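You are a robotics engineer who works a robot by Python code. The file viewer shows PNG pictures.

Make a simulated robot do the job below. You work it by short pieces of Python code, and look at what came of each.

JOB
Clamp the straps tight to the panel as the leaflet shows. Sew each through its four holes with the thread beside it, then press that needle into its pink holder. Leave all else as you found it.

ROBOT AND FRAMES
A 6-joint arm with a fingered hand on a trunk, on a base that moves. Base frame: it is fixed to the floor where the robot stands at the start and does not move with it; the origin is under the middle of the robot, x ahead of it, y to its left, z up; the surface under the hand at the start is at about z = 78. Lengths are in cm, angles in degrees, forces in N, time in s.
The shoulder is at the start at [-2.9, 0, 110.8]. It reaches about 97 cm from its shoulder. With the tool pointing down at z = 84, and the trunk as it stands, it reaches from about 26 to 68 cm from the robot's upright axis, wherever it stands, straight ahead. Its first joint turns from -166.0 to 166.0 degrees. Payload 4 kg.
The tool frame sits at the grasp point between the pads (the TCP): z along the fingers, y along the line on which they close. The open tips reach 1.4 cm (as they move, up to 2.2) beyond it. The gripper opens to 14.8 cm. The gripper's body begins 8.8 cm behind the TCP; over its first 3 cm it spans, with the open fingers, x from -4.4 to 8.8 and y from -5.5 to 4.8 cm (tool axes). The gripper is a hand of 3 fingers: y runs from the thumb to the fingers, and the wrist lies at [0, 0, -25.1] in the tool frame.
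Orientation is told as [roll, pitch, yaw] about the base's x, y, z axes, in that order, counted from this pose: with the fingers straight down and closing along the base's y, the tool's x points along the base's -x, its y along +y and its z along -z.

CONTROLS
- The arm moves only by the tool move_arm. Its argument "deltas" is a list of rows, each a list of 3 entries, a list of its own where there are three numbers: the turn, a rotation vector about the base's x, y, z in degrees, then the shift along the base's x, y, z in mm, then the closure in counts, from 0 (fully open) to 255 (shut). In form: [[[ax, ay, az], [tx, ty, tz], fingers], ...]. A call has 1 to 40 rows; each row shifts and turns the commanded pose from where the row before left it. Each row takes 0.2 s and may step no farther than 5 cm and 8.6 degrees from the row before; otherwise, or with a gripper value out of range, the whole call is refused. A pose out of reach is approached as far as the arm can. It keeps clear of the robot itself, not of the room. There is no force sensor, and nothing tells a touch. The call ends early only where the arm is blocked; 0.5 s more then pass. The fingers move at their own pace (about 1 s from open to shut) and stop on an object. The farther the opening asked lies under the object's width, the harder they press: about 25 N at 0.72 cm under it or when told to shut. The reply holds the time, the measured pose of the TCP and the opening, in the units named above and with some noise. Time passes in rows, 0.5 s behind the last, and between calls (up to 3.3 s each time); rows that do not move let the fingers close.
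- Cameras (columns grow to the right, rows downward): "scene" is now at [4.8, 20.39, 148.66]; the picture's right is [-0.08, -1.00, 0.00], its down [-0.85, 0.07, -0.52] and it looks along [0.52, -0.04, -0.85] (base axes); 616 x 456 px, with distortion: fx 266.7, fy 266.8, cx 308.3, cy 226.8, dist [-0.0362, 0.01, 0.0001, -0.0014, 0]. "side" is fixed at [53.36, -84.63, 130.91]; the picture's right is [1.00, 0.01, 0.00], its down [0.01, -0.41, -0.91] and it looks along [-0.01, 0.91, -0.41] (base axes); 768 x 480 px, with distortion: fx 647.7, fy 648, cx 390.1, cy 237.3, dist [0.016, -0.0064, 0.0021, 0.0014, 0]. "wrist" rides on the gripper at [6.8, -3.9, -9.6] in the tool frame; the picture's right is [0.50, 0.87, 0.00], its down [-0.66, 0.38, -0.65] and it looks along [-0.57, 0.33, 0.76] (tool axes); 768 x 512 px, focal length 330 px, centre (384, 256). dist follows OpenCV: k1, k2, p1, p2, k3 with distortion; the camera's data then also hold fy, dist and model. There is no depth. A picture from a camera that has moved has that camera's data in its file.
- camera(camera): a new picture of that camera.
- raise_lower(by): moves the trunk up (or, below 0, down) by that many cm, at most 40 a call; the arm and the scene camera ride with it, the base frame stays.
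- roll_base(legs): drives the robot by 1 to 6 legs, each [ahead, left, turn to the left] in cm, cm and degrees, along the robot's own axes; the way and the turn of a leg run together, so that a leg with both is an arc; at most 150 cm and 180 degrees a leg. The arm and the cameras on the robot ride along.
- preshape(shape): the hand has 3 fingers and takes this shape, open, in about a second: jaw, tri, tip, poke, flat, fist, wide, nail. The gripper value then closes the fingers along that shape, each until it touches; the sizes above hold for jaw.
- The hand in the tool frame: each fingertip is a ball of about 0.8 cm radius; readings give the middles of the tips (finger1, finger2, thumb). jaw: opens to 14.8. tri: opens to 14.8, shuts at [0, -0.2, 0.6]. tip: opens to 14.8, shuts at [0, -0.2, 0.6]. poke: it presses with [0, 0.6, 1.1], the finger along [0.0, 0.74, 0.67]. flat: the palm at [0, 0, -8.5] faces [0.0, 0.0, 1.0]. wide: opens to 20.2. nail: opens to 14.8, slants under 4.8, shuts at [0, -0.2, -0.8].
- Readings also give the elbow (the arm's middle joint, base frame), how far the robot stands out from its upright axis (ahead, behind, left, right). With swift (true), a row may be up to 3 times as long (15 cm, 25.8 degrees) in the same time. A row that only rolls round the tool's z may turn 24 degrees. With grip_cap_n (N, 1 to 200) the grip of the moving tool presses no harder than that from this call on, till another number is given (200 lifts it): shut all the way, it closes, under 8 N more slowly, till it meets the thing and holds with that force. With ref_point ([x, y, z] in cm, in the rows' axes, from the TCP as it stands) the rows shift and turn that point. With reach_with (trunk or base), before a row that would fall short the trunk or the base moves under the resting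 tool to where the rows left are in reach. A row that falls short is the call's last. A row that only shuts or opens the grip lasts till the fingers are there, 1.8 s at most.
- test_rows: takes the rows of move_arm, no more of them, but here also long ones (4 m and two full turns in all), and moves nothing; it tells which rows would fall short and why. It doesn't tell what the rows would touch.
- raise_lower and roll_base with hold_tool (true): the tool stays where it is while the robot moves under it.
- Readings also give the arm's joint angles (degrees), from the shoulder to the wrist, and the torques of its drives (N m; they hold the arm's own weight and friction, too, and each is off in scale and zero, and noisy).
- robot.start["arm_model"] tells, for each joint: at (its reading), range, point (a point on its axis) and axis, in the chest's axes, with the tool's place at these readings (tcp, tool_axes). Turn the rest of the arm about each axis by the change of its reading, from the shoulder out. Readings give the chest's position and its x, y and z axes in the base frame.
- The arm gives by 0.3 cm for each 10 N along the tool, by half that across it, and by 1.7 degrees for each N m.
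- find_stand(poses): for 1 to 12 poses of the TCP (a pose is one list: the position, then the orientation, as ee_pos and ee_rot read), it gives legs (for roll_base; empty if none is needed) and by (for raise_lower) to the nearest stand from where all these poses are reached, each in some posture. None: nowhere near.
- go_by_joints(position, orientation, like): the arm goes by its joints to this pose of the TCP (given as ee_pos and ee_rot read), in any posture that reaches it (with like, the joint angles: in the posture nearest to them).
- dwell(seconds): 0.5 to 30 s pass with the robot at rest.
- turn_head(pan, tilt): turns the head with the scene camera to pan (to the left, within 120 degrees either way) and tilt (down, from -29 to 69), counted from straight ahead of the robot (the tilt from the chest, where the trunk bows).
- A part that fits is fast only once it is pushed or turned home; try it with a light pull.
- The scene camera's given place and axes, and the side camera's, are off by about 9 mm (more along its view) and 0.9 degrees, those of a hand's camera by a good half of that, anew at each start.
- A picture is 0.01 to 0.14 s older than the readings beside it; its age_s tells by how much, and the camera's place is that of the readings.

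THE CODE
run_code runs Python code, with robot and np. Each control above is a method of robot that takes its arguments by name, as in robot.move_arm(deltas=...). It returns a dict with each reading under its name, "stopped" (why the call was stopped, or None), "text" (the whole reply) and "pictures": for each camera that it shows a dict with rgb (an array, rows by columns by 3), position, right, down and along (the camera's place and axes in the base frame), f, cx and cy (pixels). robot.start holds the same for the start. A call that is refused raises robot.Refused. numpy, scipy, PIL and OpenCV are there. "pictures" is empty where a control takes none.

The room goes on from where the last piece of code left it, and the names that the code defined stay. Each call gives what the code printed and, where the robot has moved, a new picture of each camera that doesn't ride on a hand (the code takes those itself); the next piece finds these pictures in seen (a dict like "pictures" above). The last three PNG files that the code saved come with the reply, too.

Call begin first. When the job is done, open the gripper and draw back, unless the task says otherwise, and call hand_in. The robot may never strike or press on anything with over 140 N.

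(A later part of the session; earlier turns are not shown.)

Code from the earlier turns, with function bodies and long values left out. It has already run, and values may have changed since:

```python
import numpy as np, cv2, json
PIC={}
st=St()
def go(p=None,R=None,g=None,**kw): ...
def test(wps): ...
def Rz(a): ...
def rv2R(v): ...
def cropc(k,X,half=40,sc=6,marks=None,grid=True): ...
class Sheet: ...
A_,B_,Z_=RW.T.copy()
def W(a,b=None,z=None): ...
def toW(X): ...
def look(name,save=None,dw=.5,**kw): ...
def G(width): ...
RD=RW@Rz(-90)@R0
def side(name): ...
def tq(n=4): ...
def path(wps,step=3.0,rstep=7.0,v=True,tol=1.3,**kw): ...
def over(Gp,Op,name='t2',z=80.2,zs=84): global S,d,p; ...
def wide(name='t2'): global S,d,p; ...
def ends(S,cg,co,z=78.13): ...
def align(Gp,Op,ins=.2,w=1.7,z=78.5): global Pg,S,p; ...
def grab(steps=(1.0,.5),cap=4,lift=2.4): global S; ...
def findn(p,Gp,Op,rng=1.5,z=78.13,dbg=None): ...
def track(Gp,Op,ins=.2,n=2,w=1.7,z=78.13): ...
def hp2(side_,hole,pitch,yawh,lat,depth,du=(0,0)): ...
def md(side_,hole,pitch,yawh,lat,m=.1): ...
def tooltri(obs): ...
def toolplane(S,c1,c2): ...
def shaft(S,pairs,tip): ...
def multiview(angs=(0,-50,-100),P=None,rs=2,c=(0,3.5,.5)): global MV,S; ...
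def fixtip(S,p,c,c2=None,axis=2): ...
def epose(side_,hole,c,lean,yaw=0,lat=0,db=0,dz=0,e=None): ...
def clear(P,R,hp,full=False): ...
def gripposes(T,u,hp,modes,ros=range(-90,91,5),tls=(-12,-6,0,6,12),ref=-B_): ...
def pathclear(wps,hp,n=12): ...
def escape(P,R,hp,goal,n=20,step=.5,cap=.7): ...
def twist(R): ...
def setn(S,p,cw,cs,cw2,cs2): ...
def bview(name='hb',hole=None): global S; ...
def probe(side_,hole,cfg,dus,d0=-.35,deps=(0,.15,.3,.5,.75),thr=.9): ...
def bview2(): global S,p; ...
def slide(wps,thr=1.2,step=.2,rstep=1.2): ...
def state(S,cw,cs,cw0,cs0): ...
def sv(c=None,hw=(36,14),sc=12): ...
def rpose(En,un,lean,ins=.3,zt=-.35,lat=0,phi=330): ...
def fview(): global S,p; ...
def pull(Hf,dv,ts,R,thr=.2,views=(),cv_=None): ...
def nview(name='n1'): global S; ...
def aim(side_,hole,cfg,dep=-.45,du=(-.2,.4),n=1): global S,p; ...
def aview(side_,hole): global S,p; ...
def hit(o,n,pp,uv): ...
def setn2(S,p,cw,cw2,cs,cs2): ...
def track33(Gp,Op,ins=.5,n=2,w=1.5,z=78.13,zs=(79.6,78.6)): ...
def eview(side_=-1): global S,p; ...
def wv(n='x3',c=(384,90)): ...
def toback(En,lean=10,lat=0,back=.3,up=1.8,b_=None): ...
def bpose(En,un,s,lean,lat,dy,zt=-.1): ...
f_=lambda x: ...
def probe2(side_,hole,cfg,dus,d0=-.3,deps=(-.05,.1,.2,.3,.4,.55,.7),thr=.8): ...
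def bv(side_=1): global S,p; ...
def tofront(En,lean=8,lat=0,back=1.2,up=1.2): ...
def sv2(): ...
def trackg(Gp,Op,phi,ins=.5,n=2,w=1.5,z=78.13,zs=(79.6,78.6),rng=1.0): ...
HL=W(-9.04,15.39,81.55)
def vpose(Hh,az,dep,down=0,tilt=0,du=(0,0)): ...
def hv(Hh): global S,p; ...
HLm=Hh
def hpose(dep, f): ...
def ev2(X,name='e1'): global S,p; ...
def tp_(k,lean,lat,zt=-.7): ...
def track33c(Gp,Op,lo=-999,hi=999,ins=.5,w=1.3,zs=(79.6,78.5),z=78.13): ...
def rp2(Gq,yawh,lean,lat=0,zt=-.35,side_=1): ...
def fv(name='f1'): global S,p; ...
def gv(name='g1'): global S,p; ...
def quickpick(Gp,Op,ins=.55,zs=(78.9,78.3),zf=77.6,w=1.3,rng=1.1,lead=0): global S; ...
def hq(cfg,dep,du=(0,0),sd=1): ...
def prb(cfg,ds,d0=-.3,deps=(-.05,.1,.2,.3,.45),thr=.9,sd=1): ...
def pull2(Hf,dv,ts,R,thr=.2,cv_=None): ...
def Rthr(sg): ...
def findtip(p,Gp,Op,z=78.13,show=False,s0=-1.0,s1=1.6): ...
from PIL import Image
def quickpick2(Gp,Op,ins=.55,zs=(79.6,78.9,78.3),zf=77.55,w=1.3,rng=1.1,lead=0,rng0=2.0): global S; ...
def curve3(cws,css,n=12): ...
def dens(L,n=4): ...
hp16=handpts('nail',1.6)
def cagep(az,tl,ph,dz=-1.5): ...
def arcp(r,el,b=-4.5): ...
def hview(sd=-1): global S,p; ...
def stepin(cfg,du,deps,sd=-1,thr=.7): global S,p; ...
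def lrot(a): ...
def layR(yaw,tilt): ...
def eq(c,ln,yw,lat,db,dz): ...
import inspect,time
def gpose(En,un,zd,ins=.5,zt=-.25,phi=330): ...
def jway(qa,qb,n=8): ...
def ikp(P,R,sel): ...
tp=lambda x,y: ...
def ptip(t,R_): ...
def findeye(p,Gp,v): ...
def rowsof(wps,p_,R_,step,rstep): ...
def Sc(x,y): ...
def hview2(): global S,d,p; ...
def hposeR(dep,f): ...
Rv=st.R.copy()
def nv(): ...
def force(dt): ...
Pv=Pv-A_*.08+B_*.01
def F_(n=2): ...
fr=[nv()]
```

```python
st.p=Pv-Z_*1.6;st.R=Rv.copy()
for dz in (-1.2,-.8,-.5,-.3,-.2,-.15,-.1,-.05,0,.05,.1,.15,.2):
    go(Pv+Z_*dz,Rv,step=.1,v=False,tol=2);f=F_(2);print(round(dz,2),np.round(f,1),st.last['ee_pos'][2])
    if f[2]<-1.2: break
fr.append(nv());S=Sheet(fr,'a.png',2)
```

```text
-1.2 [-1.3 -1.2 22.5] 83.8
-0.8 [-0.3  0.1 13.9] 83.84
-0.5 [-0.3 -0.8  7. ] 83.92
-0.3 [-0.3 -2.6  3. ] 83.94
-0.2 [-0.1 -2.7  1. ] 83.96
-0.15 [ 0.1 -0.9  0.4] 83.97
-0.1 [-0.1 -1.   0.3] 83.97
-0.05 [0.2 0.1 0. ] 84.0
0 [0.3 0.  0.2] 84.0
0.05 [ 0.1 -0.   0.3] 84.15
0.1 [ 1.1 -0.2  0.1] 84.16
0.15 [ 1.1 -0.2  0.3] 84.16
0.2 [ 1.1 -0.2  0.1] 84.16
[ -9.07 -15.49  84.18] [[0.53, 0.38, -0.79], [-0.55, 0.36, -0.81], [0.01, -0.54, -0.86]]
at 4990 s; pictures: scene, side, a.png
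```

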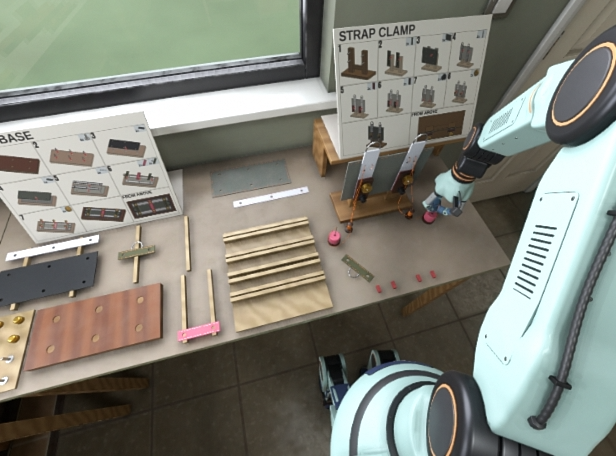

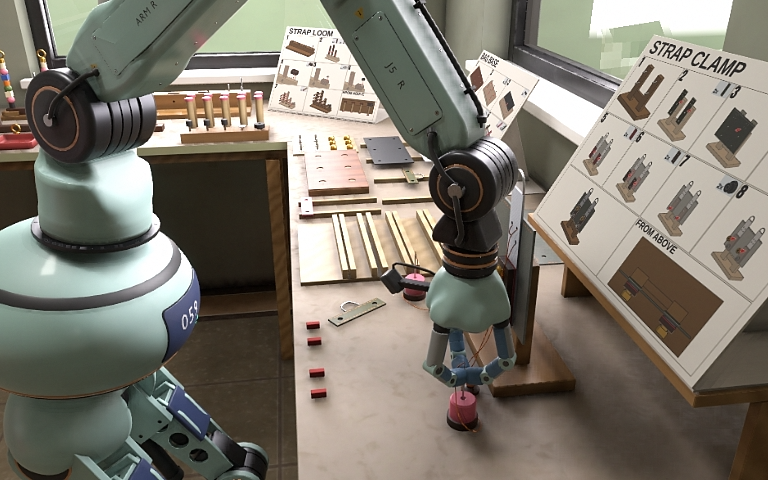

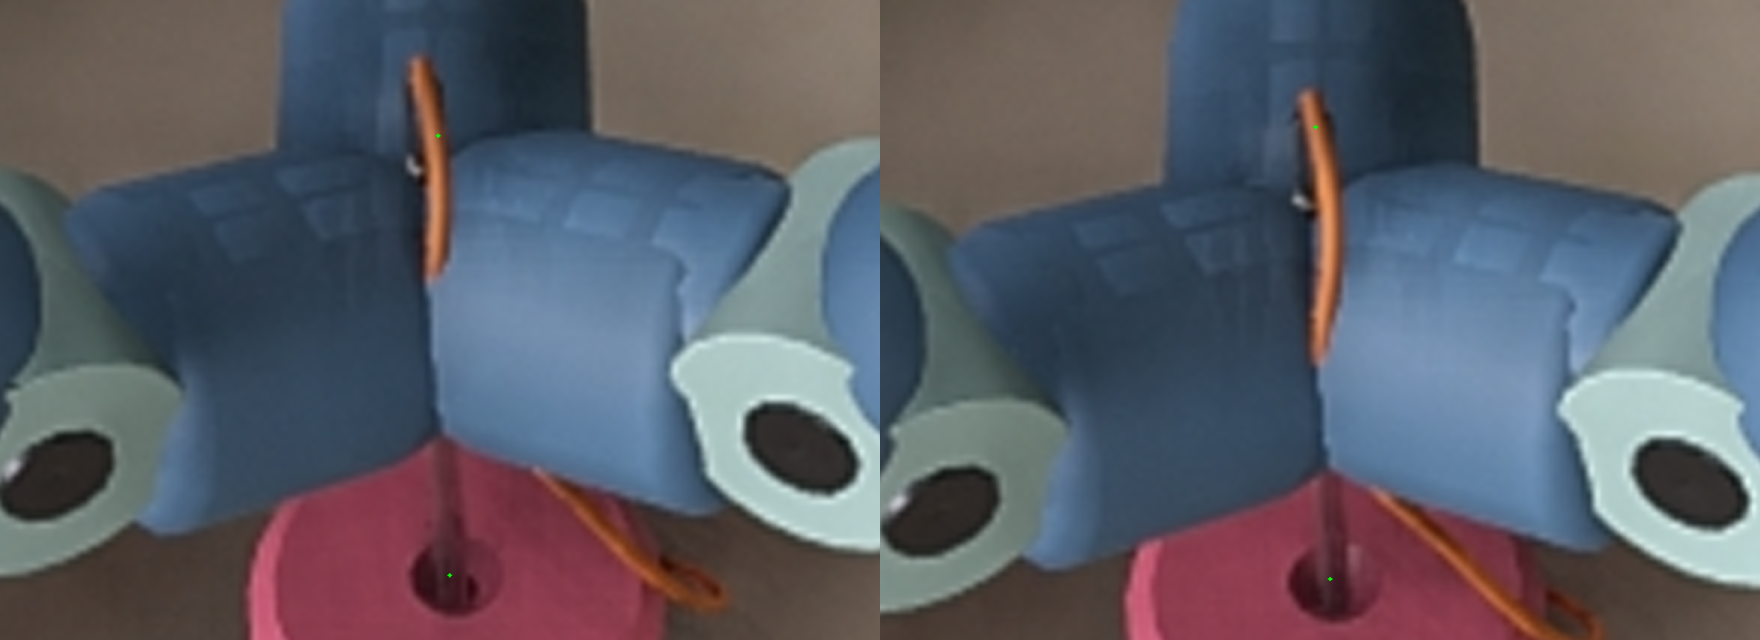

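```python
go(g=255,v=False,grip_cap_n=20)
go(Pv+Z_*2.8,Rv,step=.3,v=False);fr=[nv()];t0=tq(3)
for dz in list(np.arange(2.5,.9,-.25))+list(np.arange(.9,-.61,-.1)):
    go(Pv+Z_*dz,Rv,step=.15,v=False);f=F_(1);print(round(dz,2),np.round(f,1),st.last['ee_pos'][2])
    if f[2]>12 or np.hypot(*f[:2])>5: break
fr.append(nv());S=Sheet(fr,'a.png',2)
```

```text
[ -9.   -15.46  86.85] [[0.57, 0.34, -0.8], [-0.54, 0.42, -0.83], [0.01, -0.54, -0.86]]
2.5 [-0.   0.1 -0.1] 86.67
2.25 [-0.1  0.  -0.2] 86.32
2.0 [ 0.2 -0.   0.3] 86.0
1.75 [ 0.1  0.2 -0.1] 85.86
1.5 [ 0.2  0.1 -0.1] 85.59
1.25 [ 0.2  0.3 -0.2] 85.35
1.0 [0.2 0.1 0.2] 85.18
0.9 [ 0.  -0.1  0.2] 85.11
0.8 [ 0.1 -0.  -0.1] 84.94
0.7 [0.3 0.  0.2] 84.82
0.6 [0.2 0.1 0.1] 84.72
0.5 [0.2 0.1 0.1] 84.49
0.4 [ 0.2 -0.1 -0.5] 84.49
0.3 [ 0.3 -0.   0.1] 84.42
0.2 [ 0.1 -0.  -0.2] 84.39
0.1 [ 0.  -0.1 -0.2] 84.24
0.0 [-0.   0.1 -0. ] 84.18
-0.1 [0.1 0.1 0.1] 84.07
-0.2 [ 1.8 -1.8  1. ] 83.86
-0.3 [ 1.3 -1.4  2.2] 83.84
-0.4 [ 1.  -0.7  4.8] 83.83
-0.5 [ 0.8 -0.3  6.9] 83.83
-0.6 [ 0.8 -0.2  7.2] 83.83
[ -8.98 -15.58  83.72] [[0.57, 0.34, -0.8], [-0.54, 0.42, -0.83], [0.01, -0.54, -0.86]]
at 5019 s; pictures: scene, side, a.png
```

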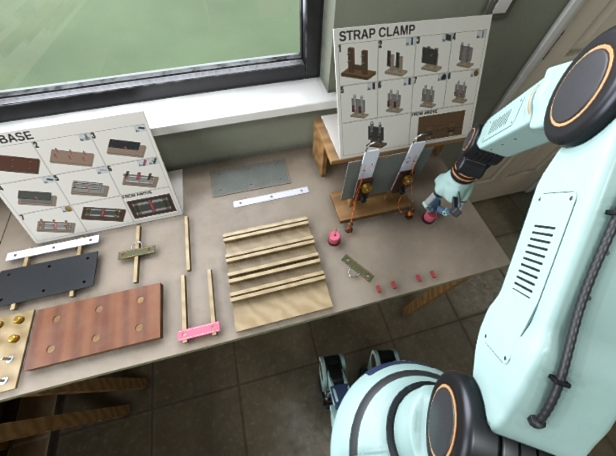

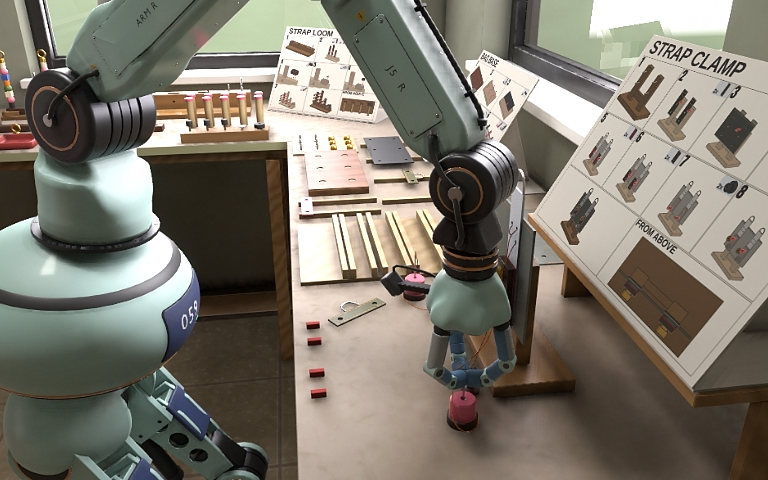

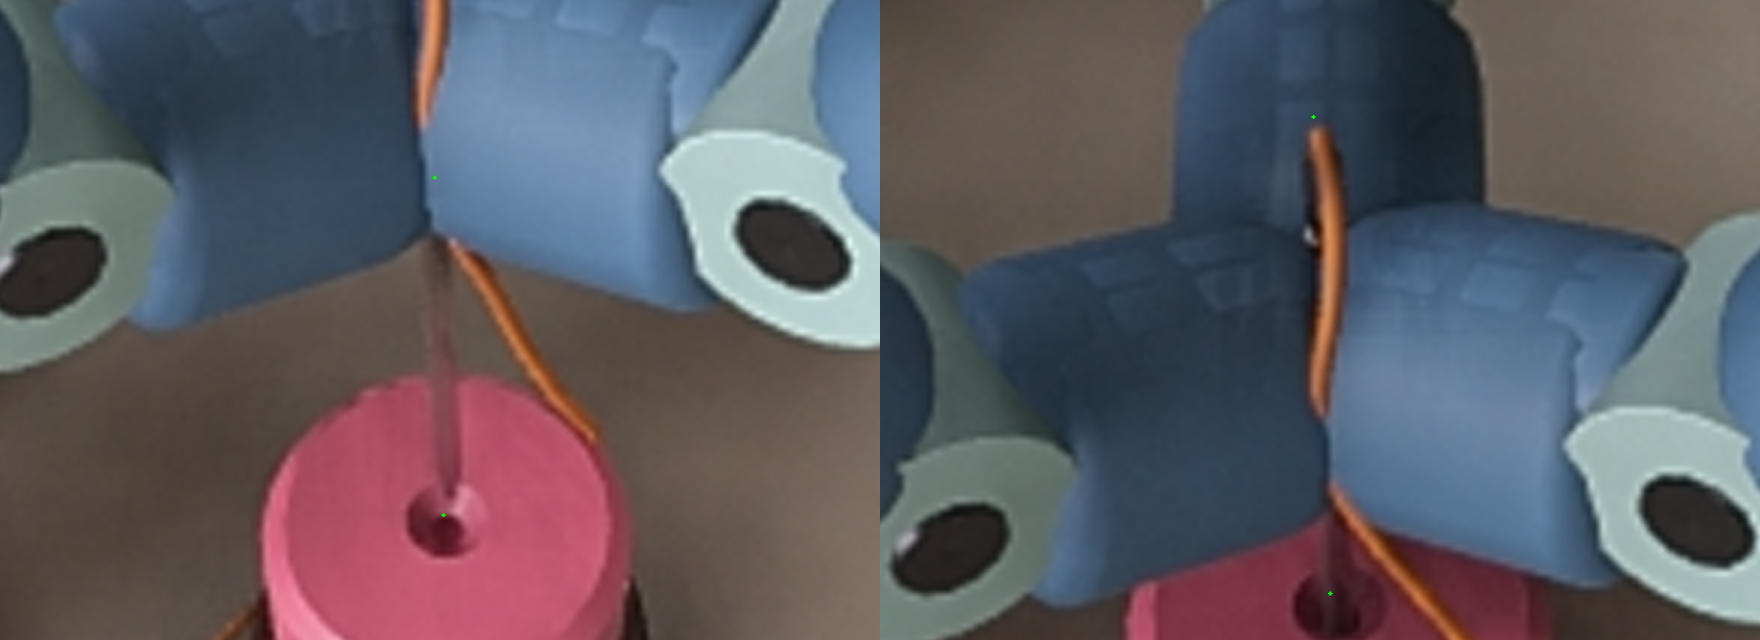

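```python
go(Pv-Z_*.8+A_*.02,Rv,step=.1,v=False);print(np.round(F_(),1))
go(Pv-Z_*.5+A_*.02,Rv,step=.1,v=False);print(np.round(F_(),1))
for c_ in (8,3,1):
    go(g=255,v=False,grip_cap_n=c_)
print(np.round(F_(),1))
go(g=G(.5),v=False);go(g=G(1.0),v=False);go(g=G(1.7),v=False);print(np.round(F_(),1),st.last['fingertips'])
fr=[nv()];pA=PIC['h4']
go(Pv+Z_*3.5,Rv,step=.6,v=False)
fr.append(nv())
go(Pv+Z_*3.5,Rz(90)@Rv,v=False);fr.append(nv())
go(Pv+Z_*3.5,Rz(45)@Rv,v=False);fr.append(nv())
S=Sheet(fr,'a.png',2)
```

```text
[-0.7 -2.3 13.6]
[ 0.3 -0.9  7.4]
[ 0.2 -0.8  4.1]
[ 0.1  0.1 -0.1] [[1.46, 0.79, -0.84], [-1.4, 0.82, -0.82], [0.01, -1.72, -0.81]]
[ -8.97 -15.49  83.62] [[1.46, 0.79, -0.84], [-1.4, 0.82, -0.82], [0.01, -1.72, -0.81]]
[ -9.   -15.43  87.59] [[1.46, 0.79, -0.84], [-1.4, 0.82, -0.82], [0.01, -1.72, -0.81]]
[ -8.95 -15.43  87.65] [[1.46, 0.79, -0.84], [-1.4, 0.82, -0.82], [0.01, -1.72, -0.81]]
[ -8.99 -15.51  87.65] [[1.46, 0.79, -0.84], [-1.4, 0.82, -0.82], [0.01, -1.72, -0.81]]
at 5037 s; pictures: scene, side, a.png
```

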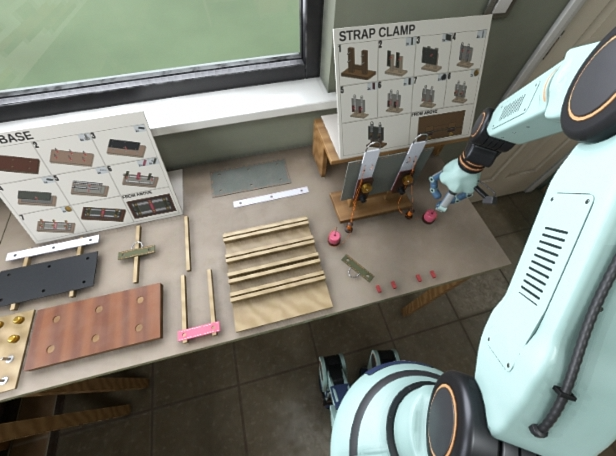

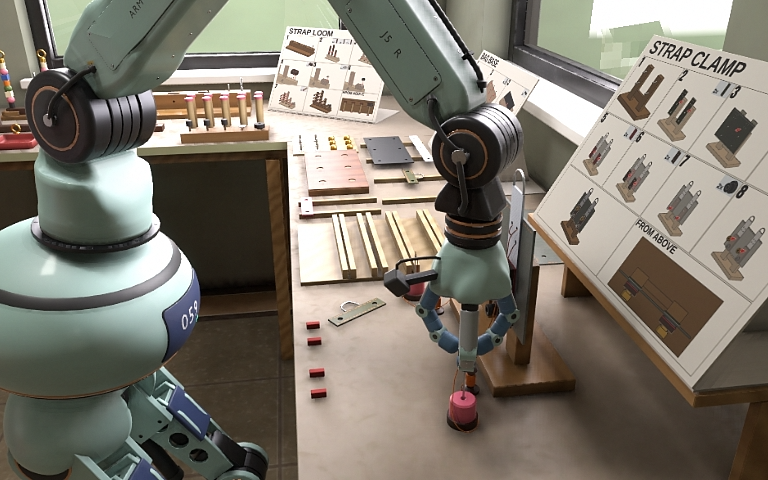

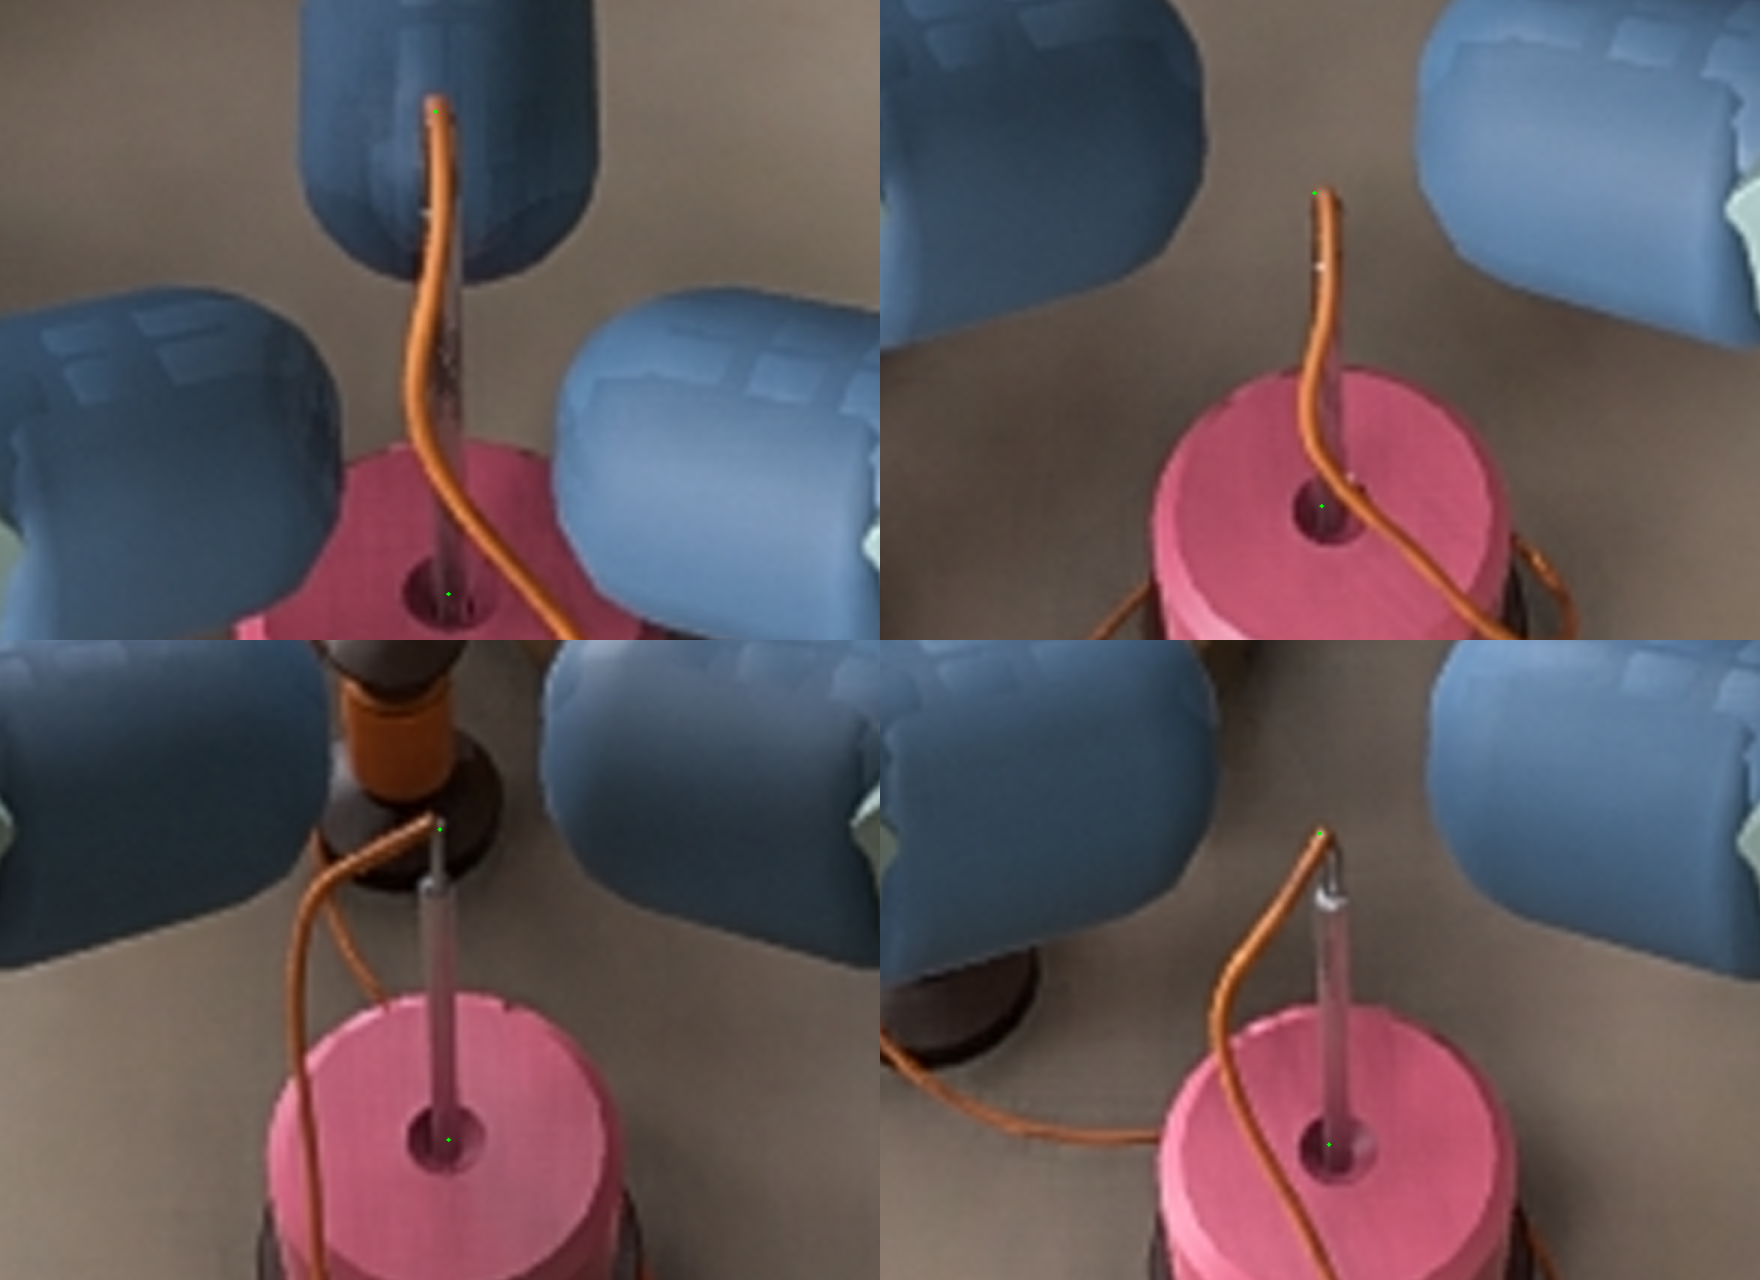

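```python
print(toW(HL) if 'HL' in globals() else None,toW(HLm))
PL=HLm+Z_*6.3
wp=[(Pv+Z_*9,Rz(60)@RD),(W(-14,-8,97),Rz(60)@RD),(W(-14,10,97),Rz(60)@RD),(PL+Z_*4,Rz(60)@RD),(PL,Rz(60)@RD)]
tx=test(wp+[(PL,Rz(-30)@RD)]);pc=pathclear(wp+[(PL,Rz(-30)@RD)],hp16);print(tx,np.array(pc));assert 'every' in tx and min(pc)>1
path(wp,step=2.5,v=False)
def nvL():
    p=look('h5',v=False);print(toW(p['TP']));return cropc(p,HLm+Z_*3,(73.34,53.34),6,marks=[HLm,HLm+Z_*4.7])
fr=[nvL()];go(PL,Rz(-30)@RD,v=False);fr.append(nvL())
S=Sheet(fr,'a.png',2)
```

```text
[-9.04 15.39 81.55] [-8.89 15.55 81.37]
every row is in reach
fingertips at the last pose, as now bent (base frame): [[57.4, 10.3, 88.5], [56.4, 7.6, 88.5], [54.6, 9.8, 88.5]] [2.9  3.55 6.57 3.81 3.94 2.7 ]
[-8.89 15.61 87.79]
[-8.87 15.46 87.74]
at 5046 s; pictures: scene, side, a.png
```

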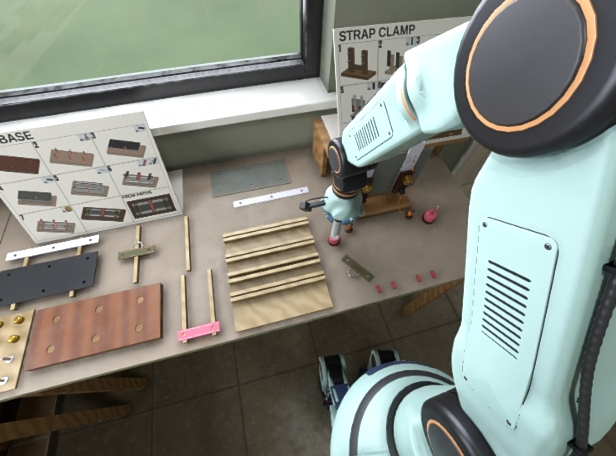

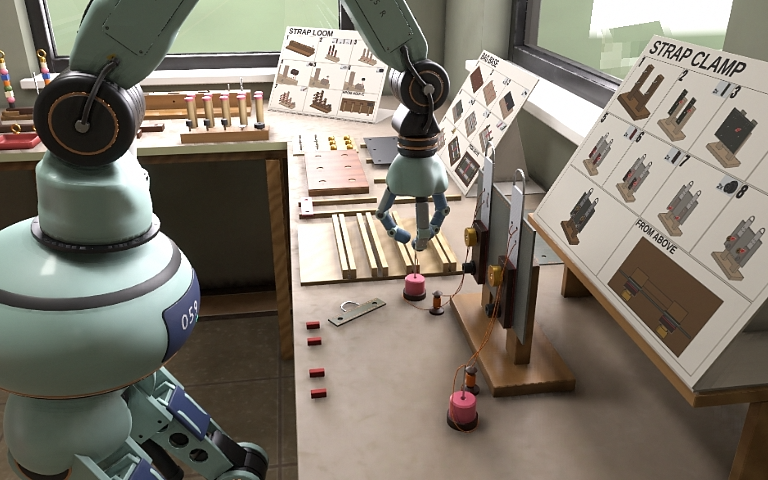

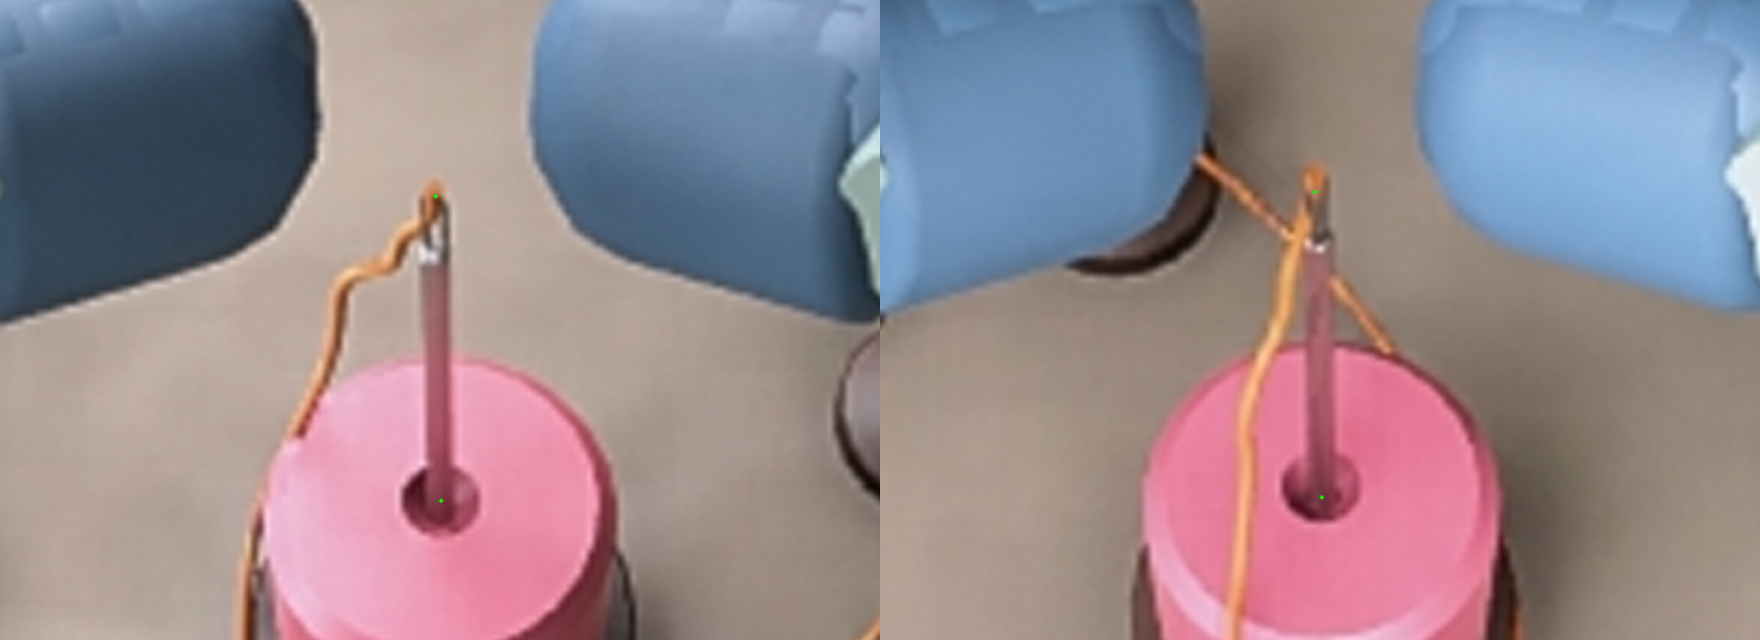

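```python
Rk=Rz(-120)@RD
wp=[(PL+Z_*8,Rz(-30)@RD),(W(-10,8,111),Rz(-90)@RD),(W(1.5,6,111),Rk),(W(3.2,1.5,107),Rk)]
tx=test(wp);pc=pathclear(wp,hp16);print(tx,np.array(pc));assert 'every' in tx and min(pc)>.8
path(wp,step=3,v=False)
p=look('k1',v=False);fr=[cropc(p,W(.1,6.1,98),(88,64),5)]
wp=[(W(3.2,-1.5,107),Rk)];pc=pathclear(wp,hp16);assert min(pc)>.8;path(wp,v=False)
p=look('k2',v=False);fr.append(cropc(p,W(.1,-6,98),(88,64),5))
S=Sheet(fr,'a.png',2);Image.fromarray(p['rgb']).rotate(180).resize((1536,1024),Image.BICUBIC).save('b.png')
```

```text
every row is in reach
fingertips at the last pose, as now bent (base frame): [[71.5, -3.8, 107.9], [68.9, -2.9, 107.9], [71.0, -1.0, 107.8]] [4.41 4.04 4.17 2.7 ]
at 5052 s; pictures: scene, side, a.png, b.png
```

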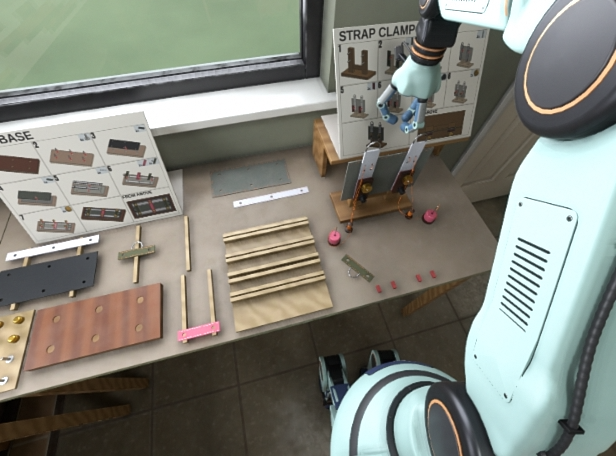

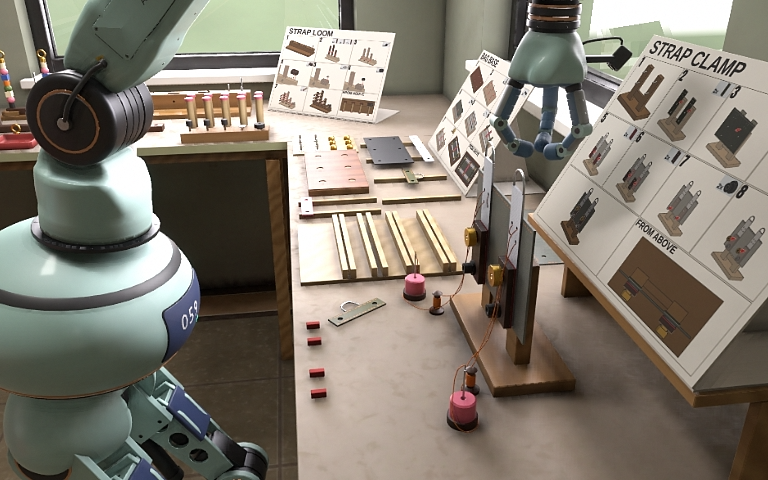

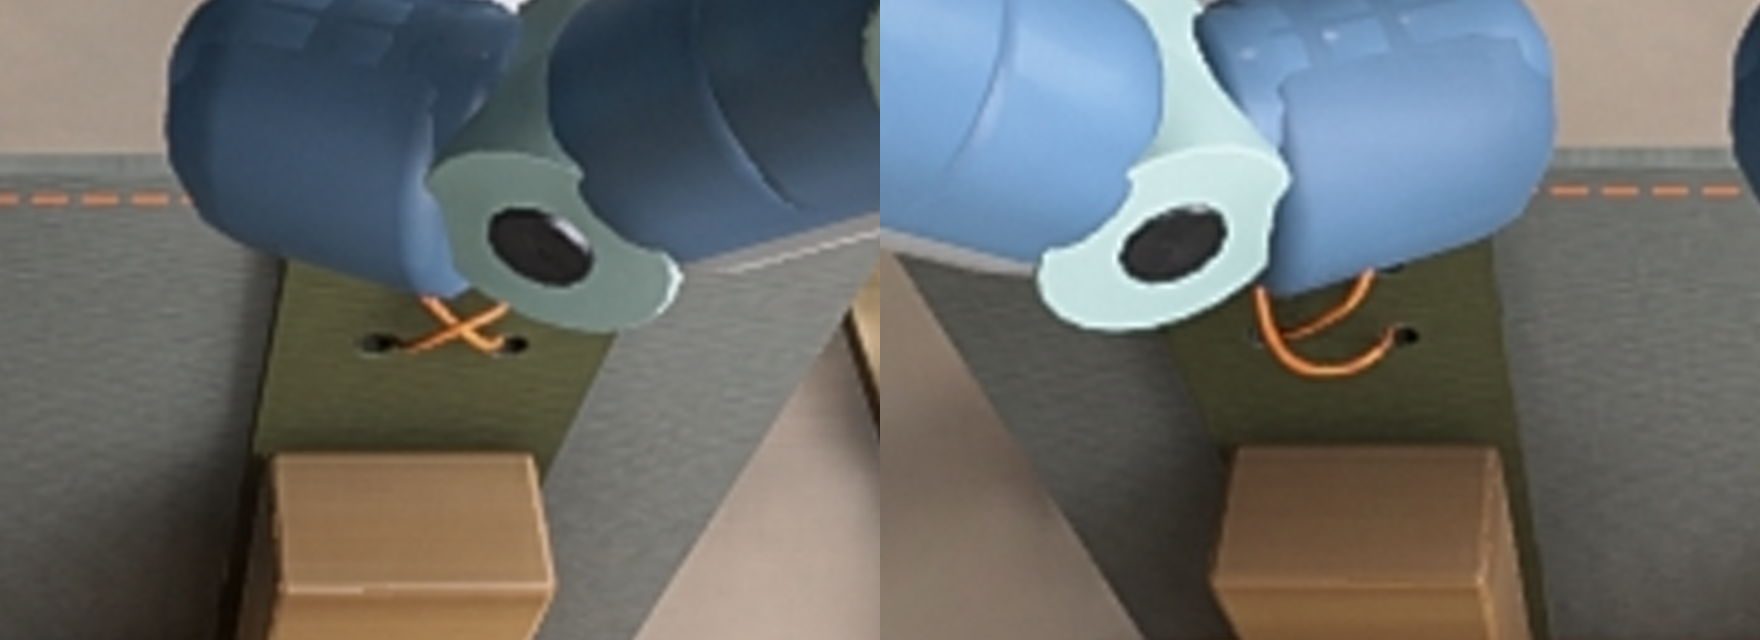

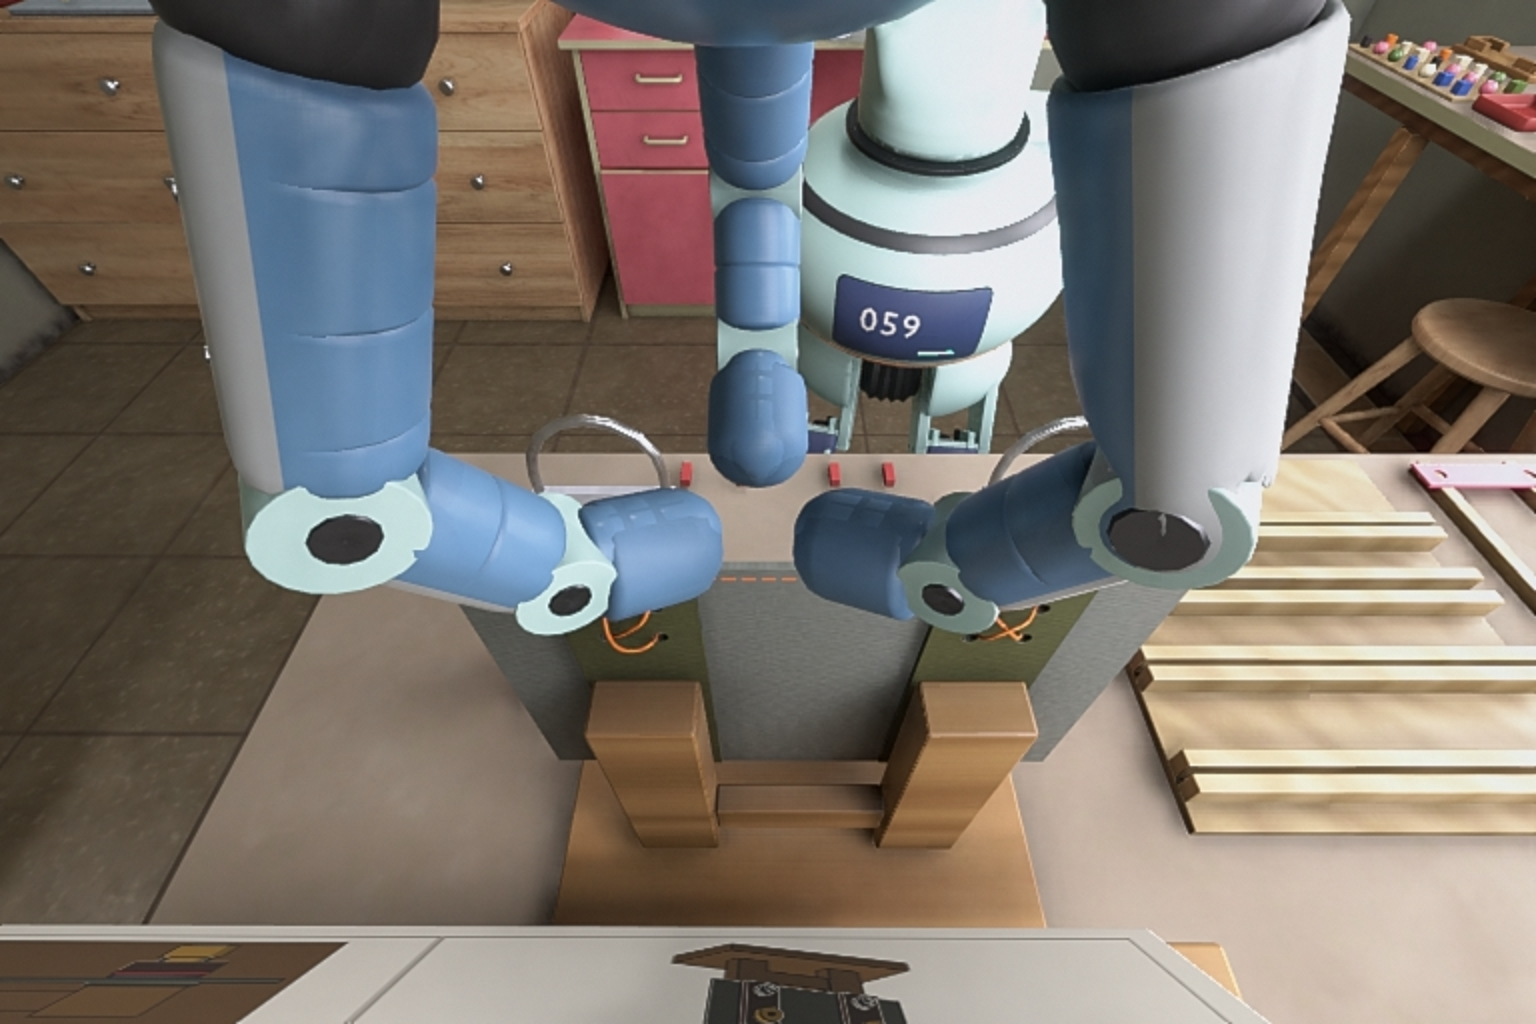

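```python
wp=[(W(2.8,-3,110),Rk),(W(2.2,-6,109.5),Rk)];pc=pathclear(wp,hp16);print(pc);assert min(pc)>.8;path(wp,v=False)
p=look('k3',v=False);fr=[cropc(p,W(.1,-6,98),(44,32),10)]
wp=[(W(2.2,6.1,109.5),Rk)];pc=pathclear(wp,hp16);print(pc);assert min(pc)>.8;path(wp,v=False)
p=look('k4',v=False);fr+=[cropc(p,W(.1,6.1,98),(44,32),10)]
S=Sheet(fr,'a.png',2);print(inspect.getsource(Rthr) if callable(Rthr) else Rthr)
```

```text
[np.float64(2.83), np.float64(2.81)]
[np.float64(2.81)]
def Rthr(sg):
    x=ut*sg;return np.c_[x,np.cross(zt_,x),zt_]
at 5056 s; pictures: scene, side, a.png
```

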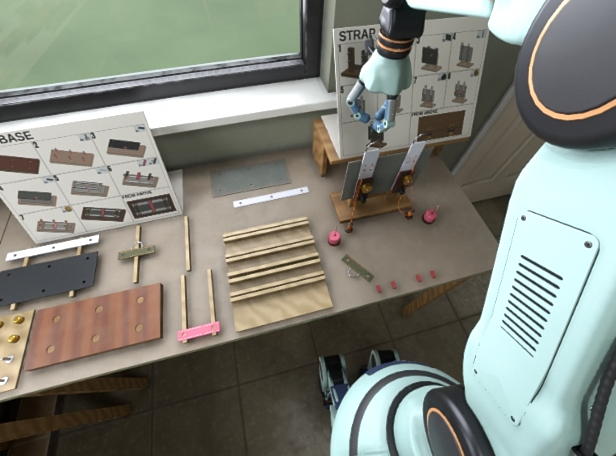

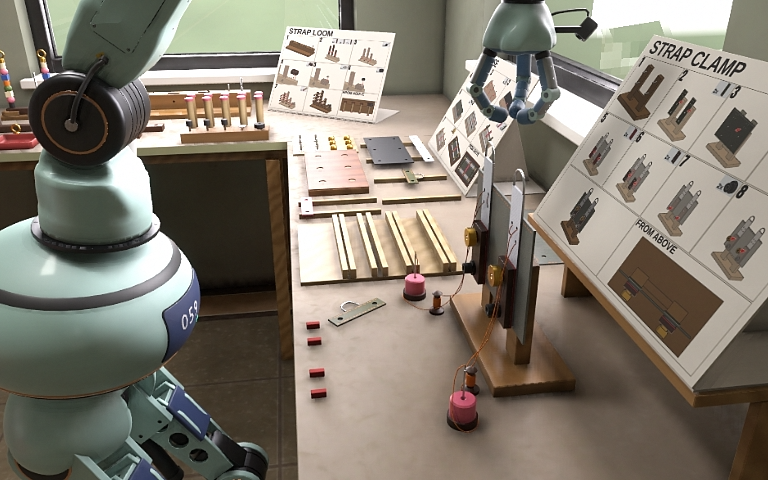

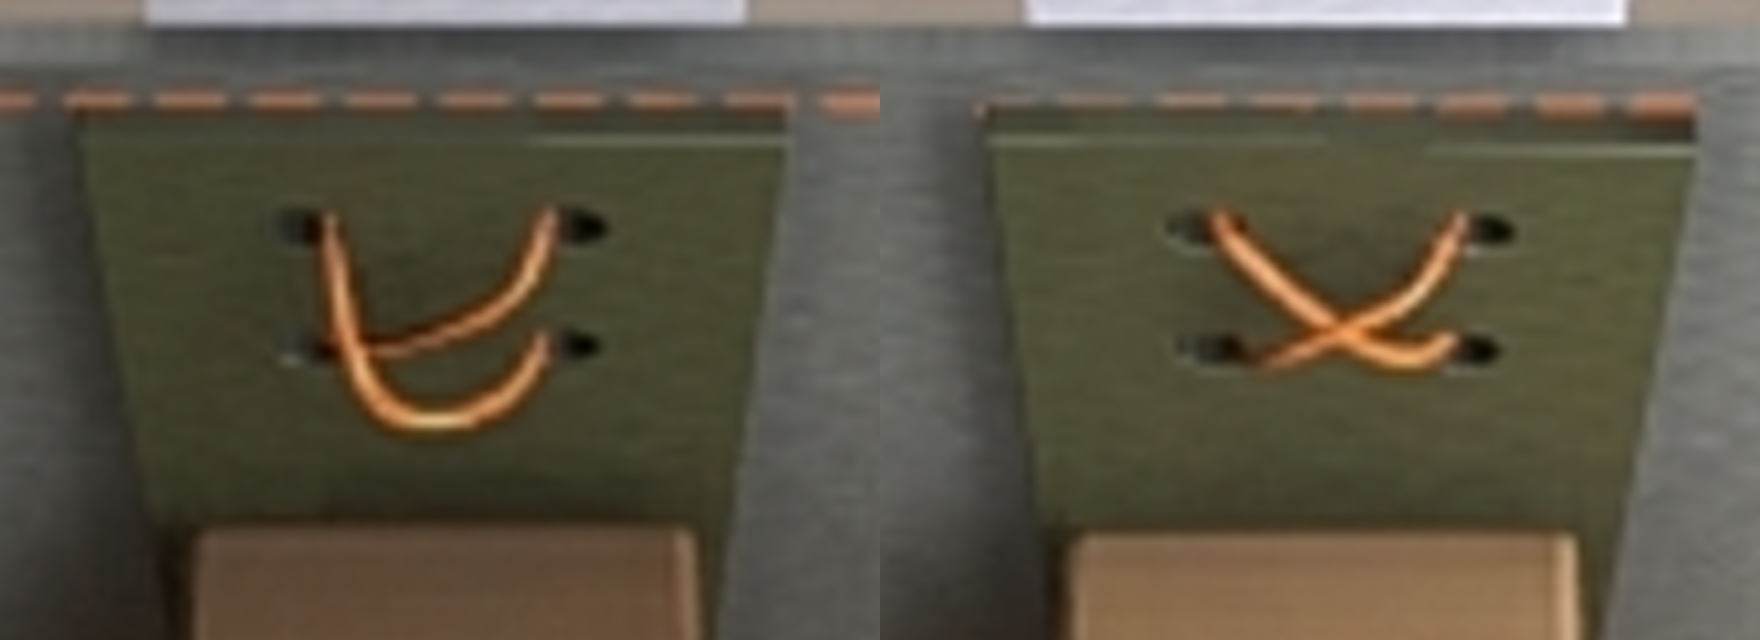

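```python
Rv2=rv2R(-B_*np.radians(10))@Rz(60)@RD
wp=[(W(0,3,112),Rk),(W(-9,-2,112),Rz(-40)@RD),(W(-12,-7,106),Rz(40)@RD),(W(-13,-7,101),Rv2)]
tx=test(wp);pc=pathclear(wp,hp16);print(tx,np.array(pc));assert 'every' in tx and min(pc)>.8
path(wp,step=3,v=False)
p=look('k5',v=False);d=side('k5s')
S=Sheet([cropc(p,W(-3,-7,90),(110,160),4),cropc(d,W(-4,-8,89),(73.34,106.67),6)],'a.png',2)
```

```text
every row is in reach
fingertips at the last pose, as now bent (base frame): [[54.7, -12.5, 101.7], [57.3, -13.4, 102.1], [55.2, -15.3, 101.7]] [2.81 5.42 6.08 5.71]
at 5062 s; pictures: scene, side, a.png
```

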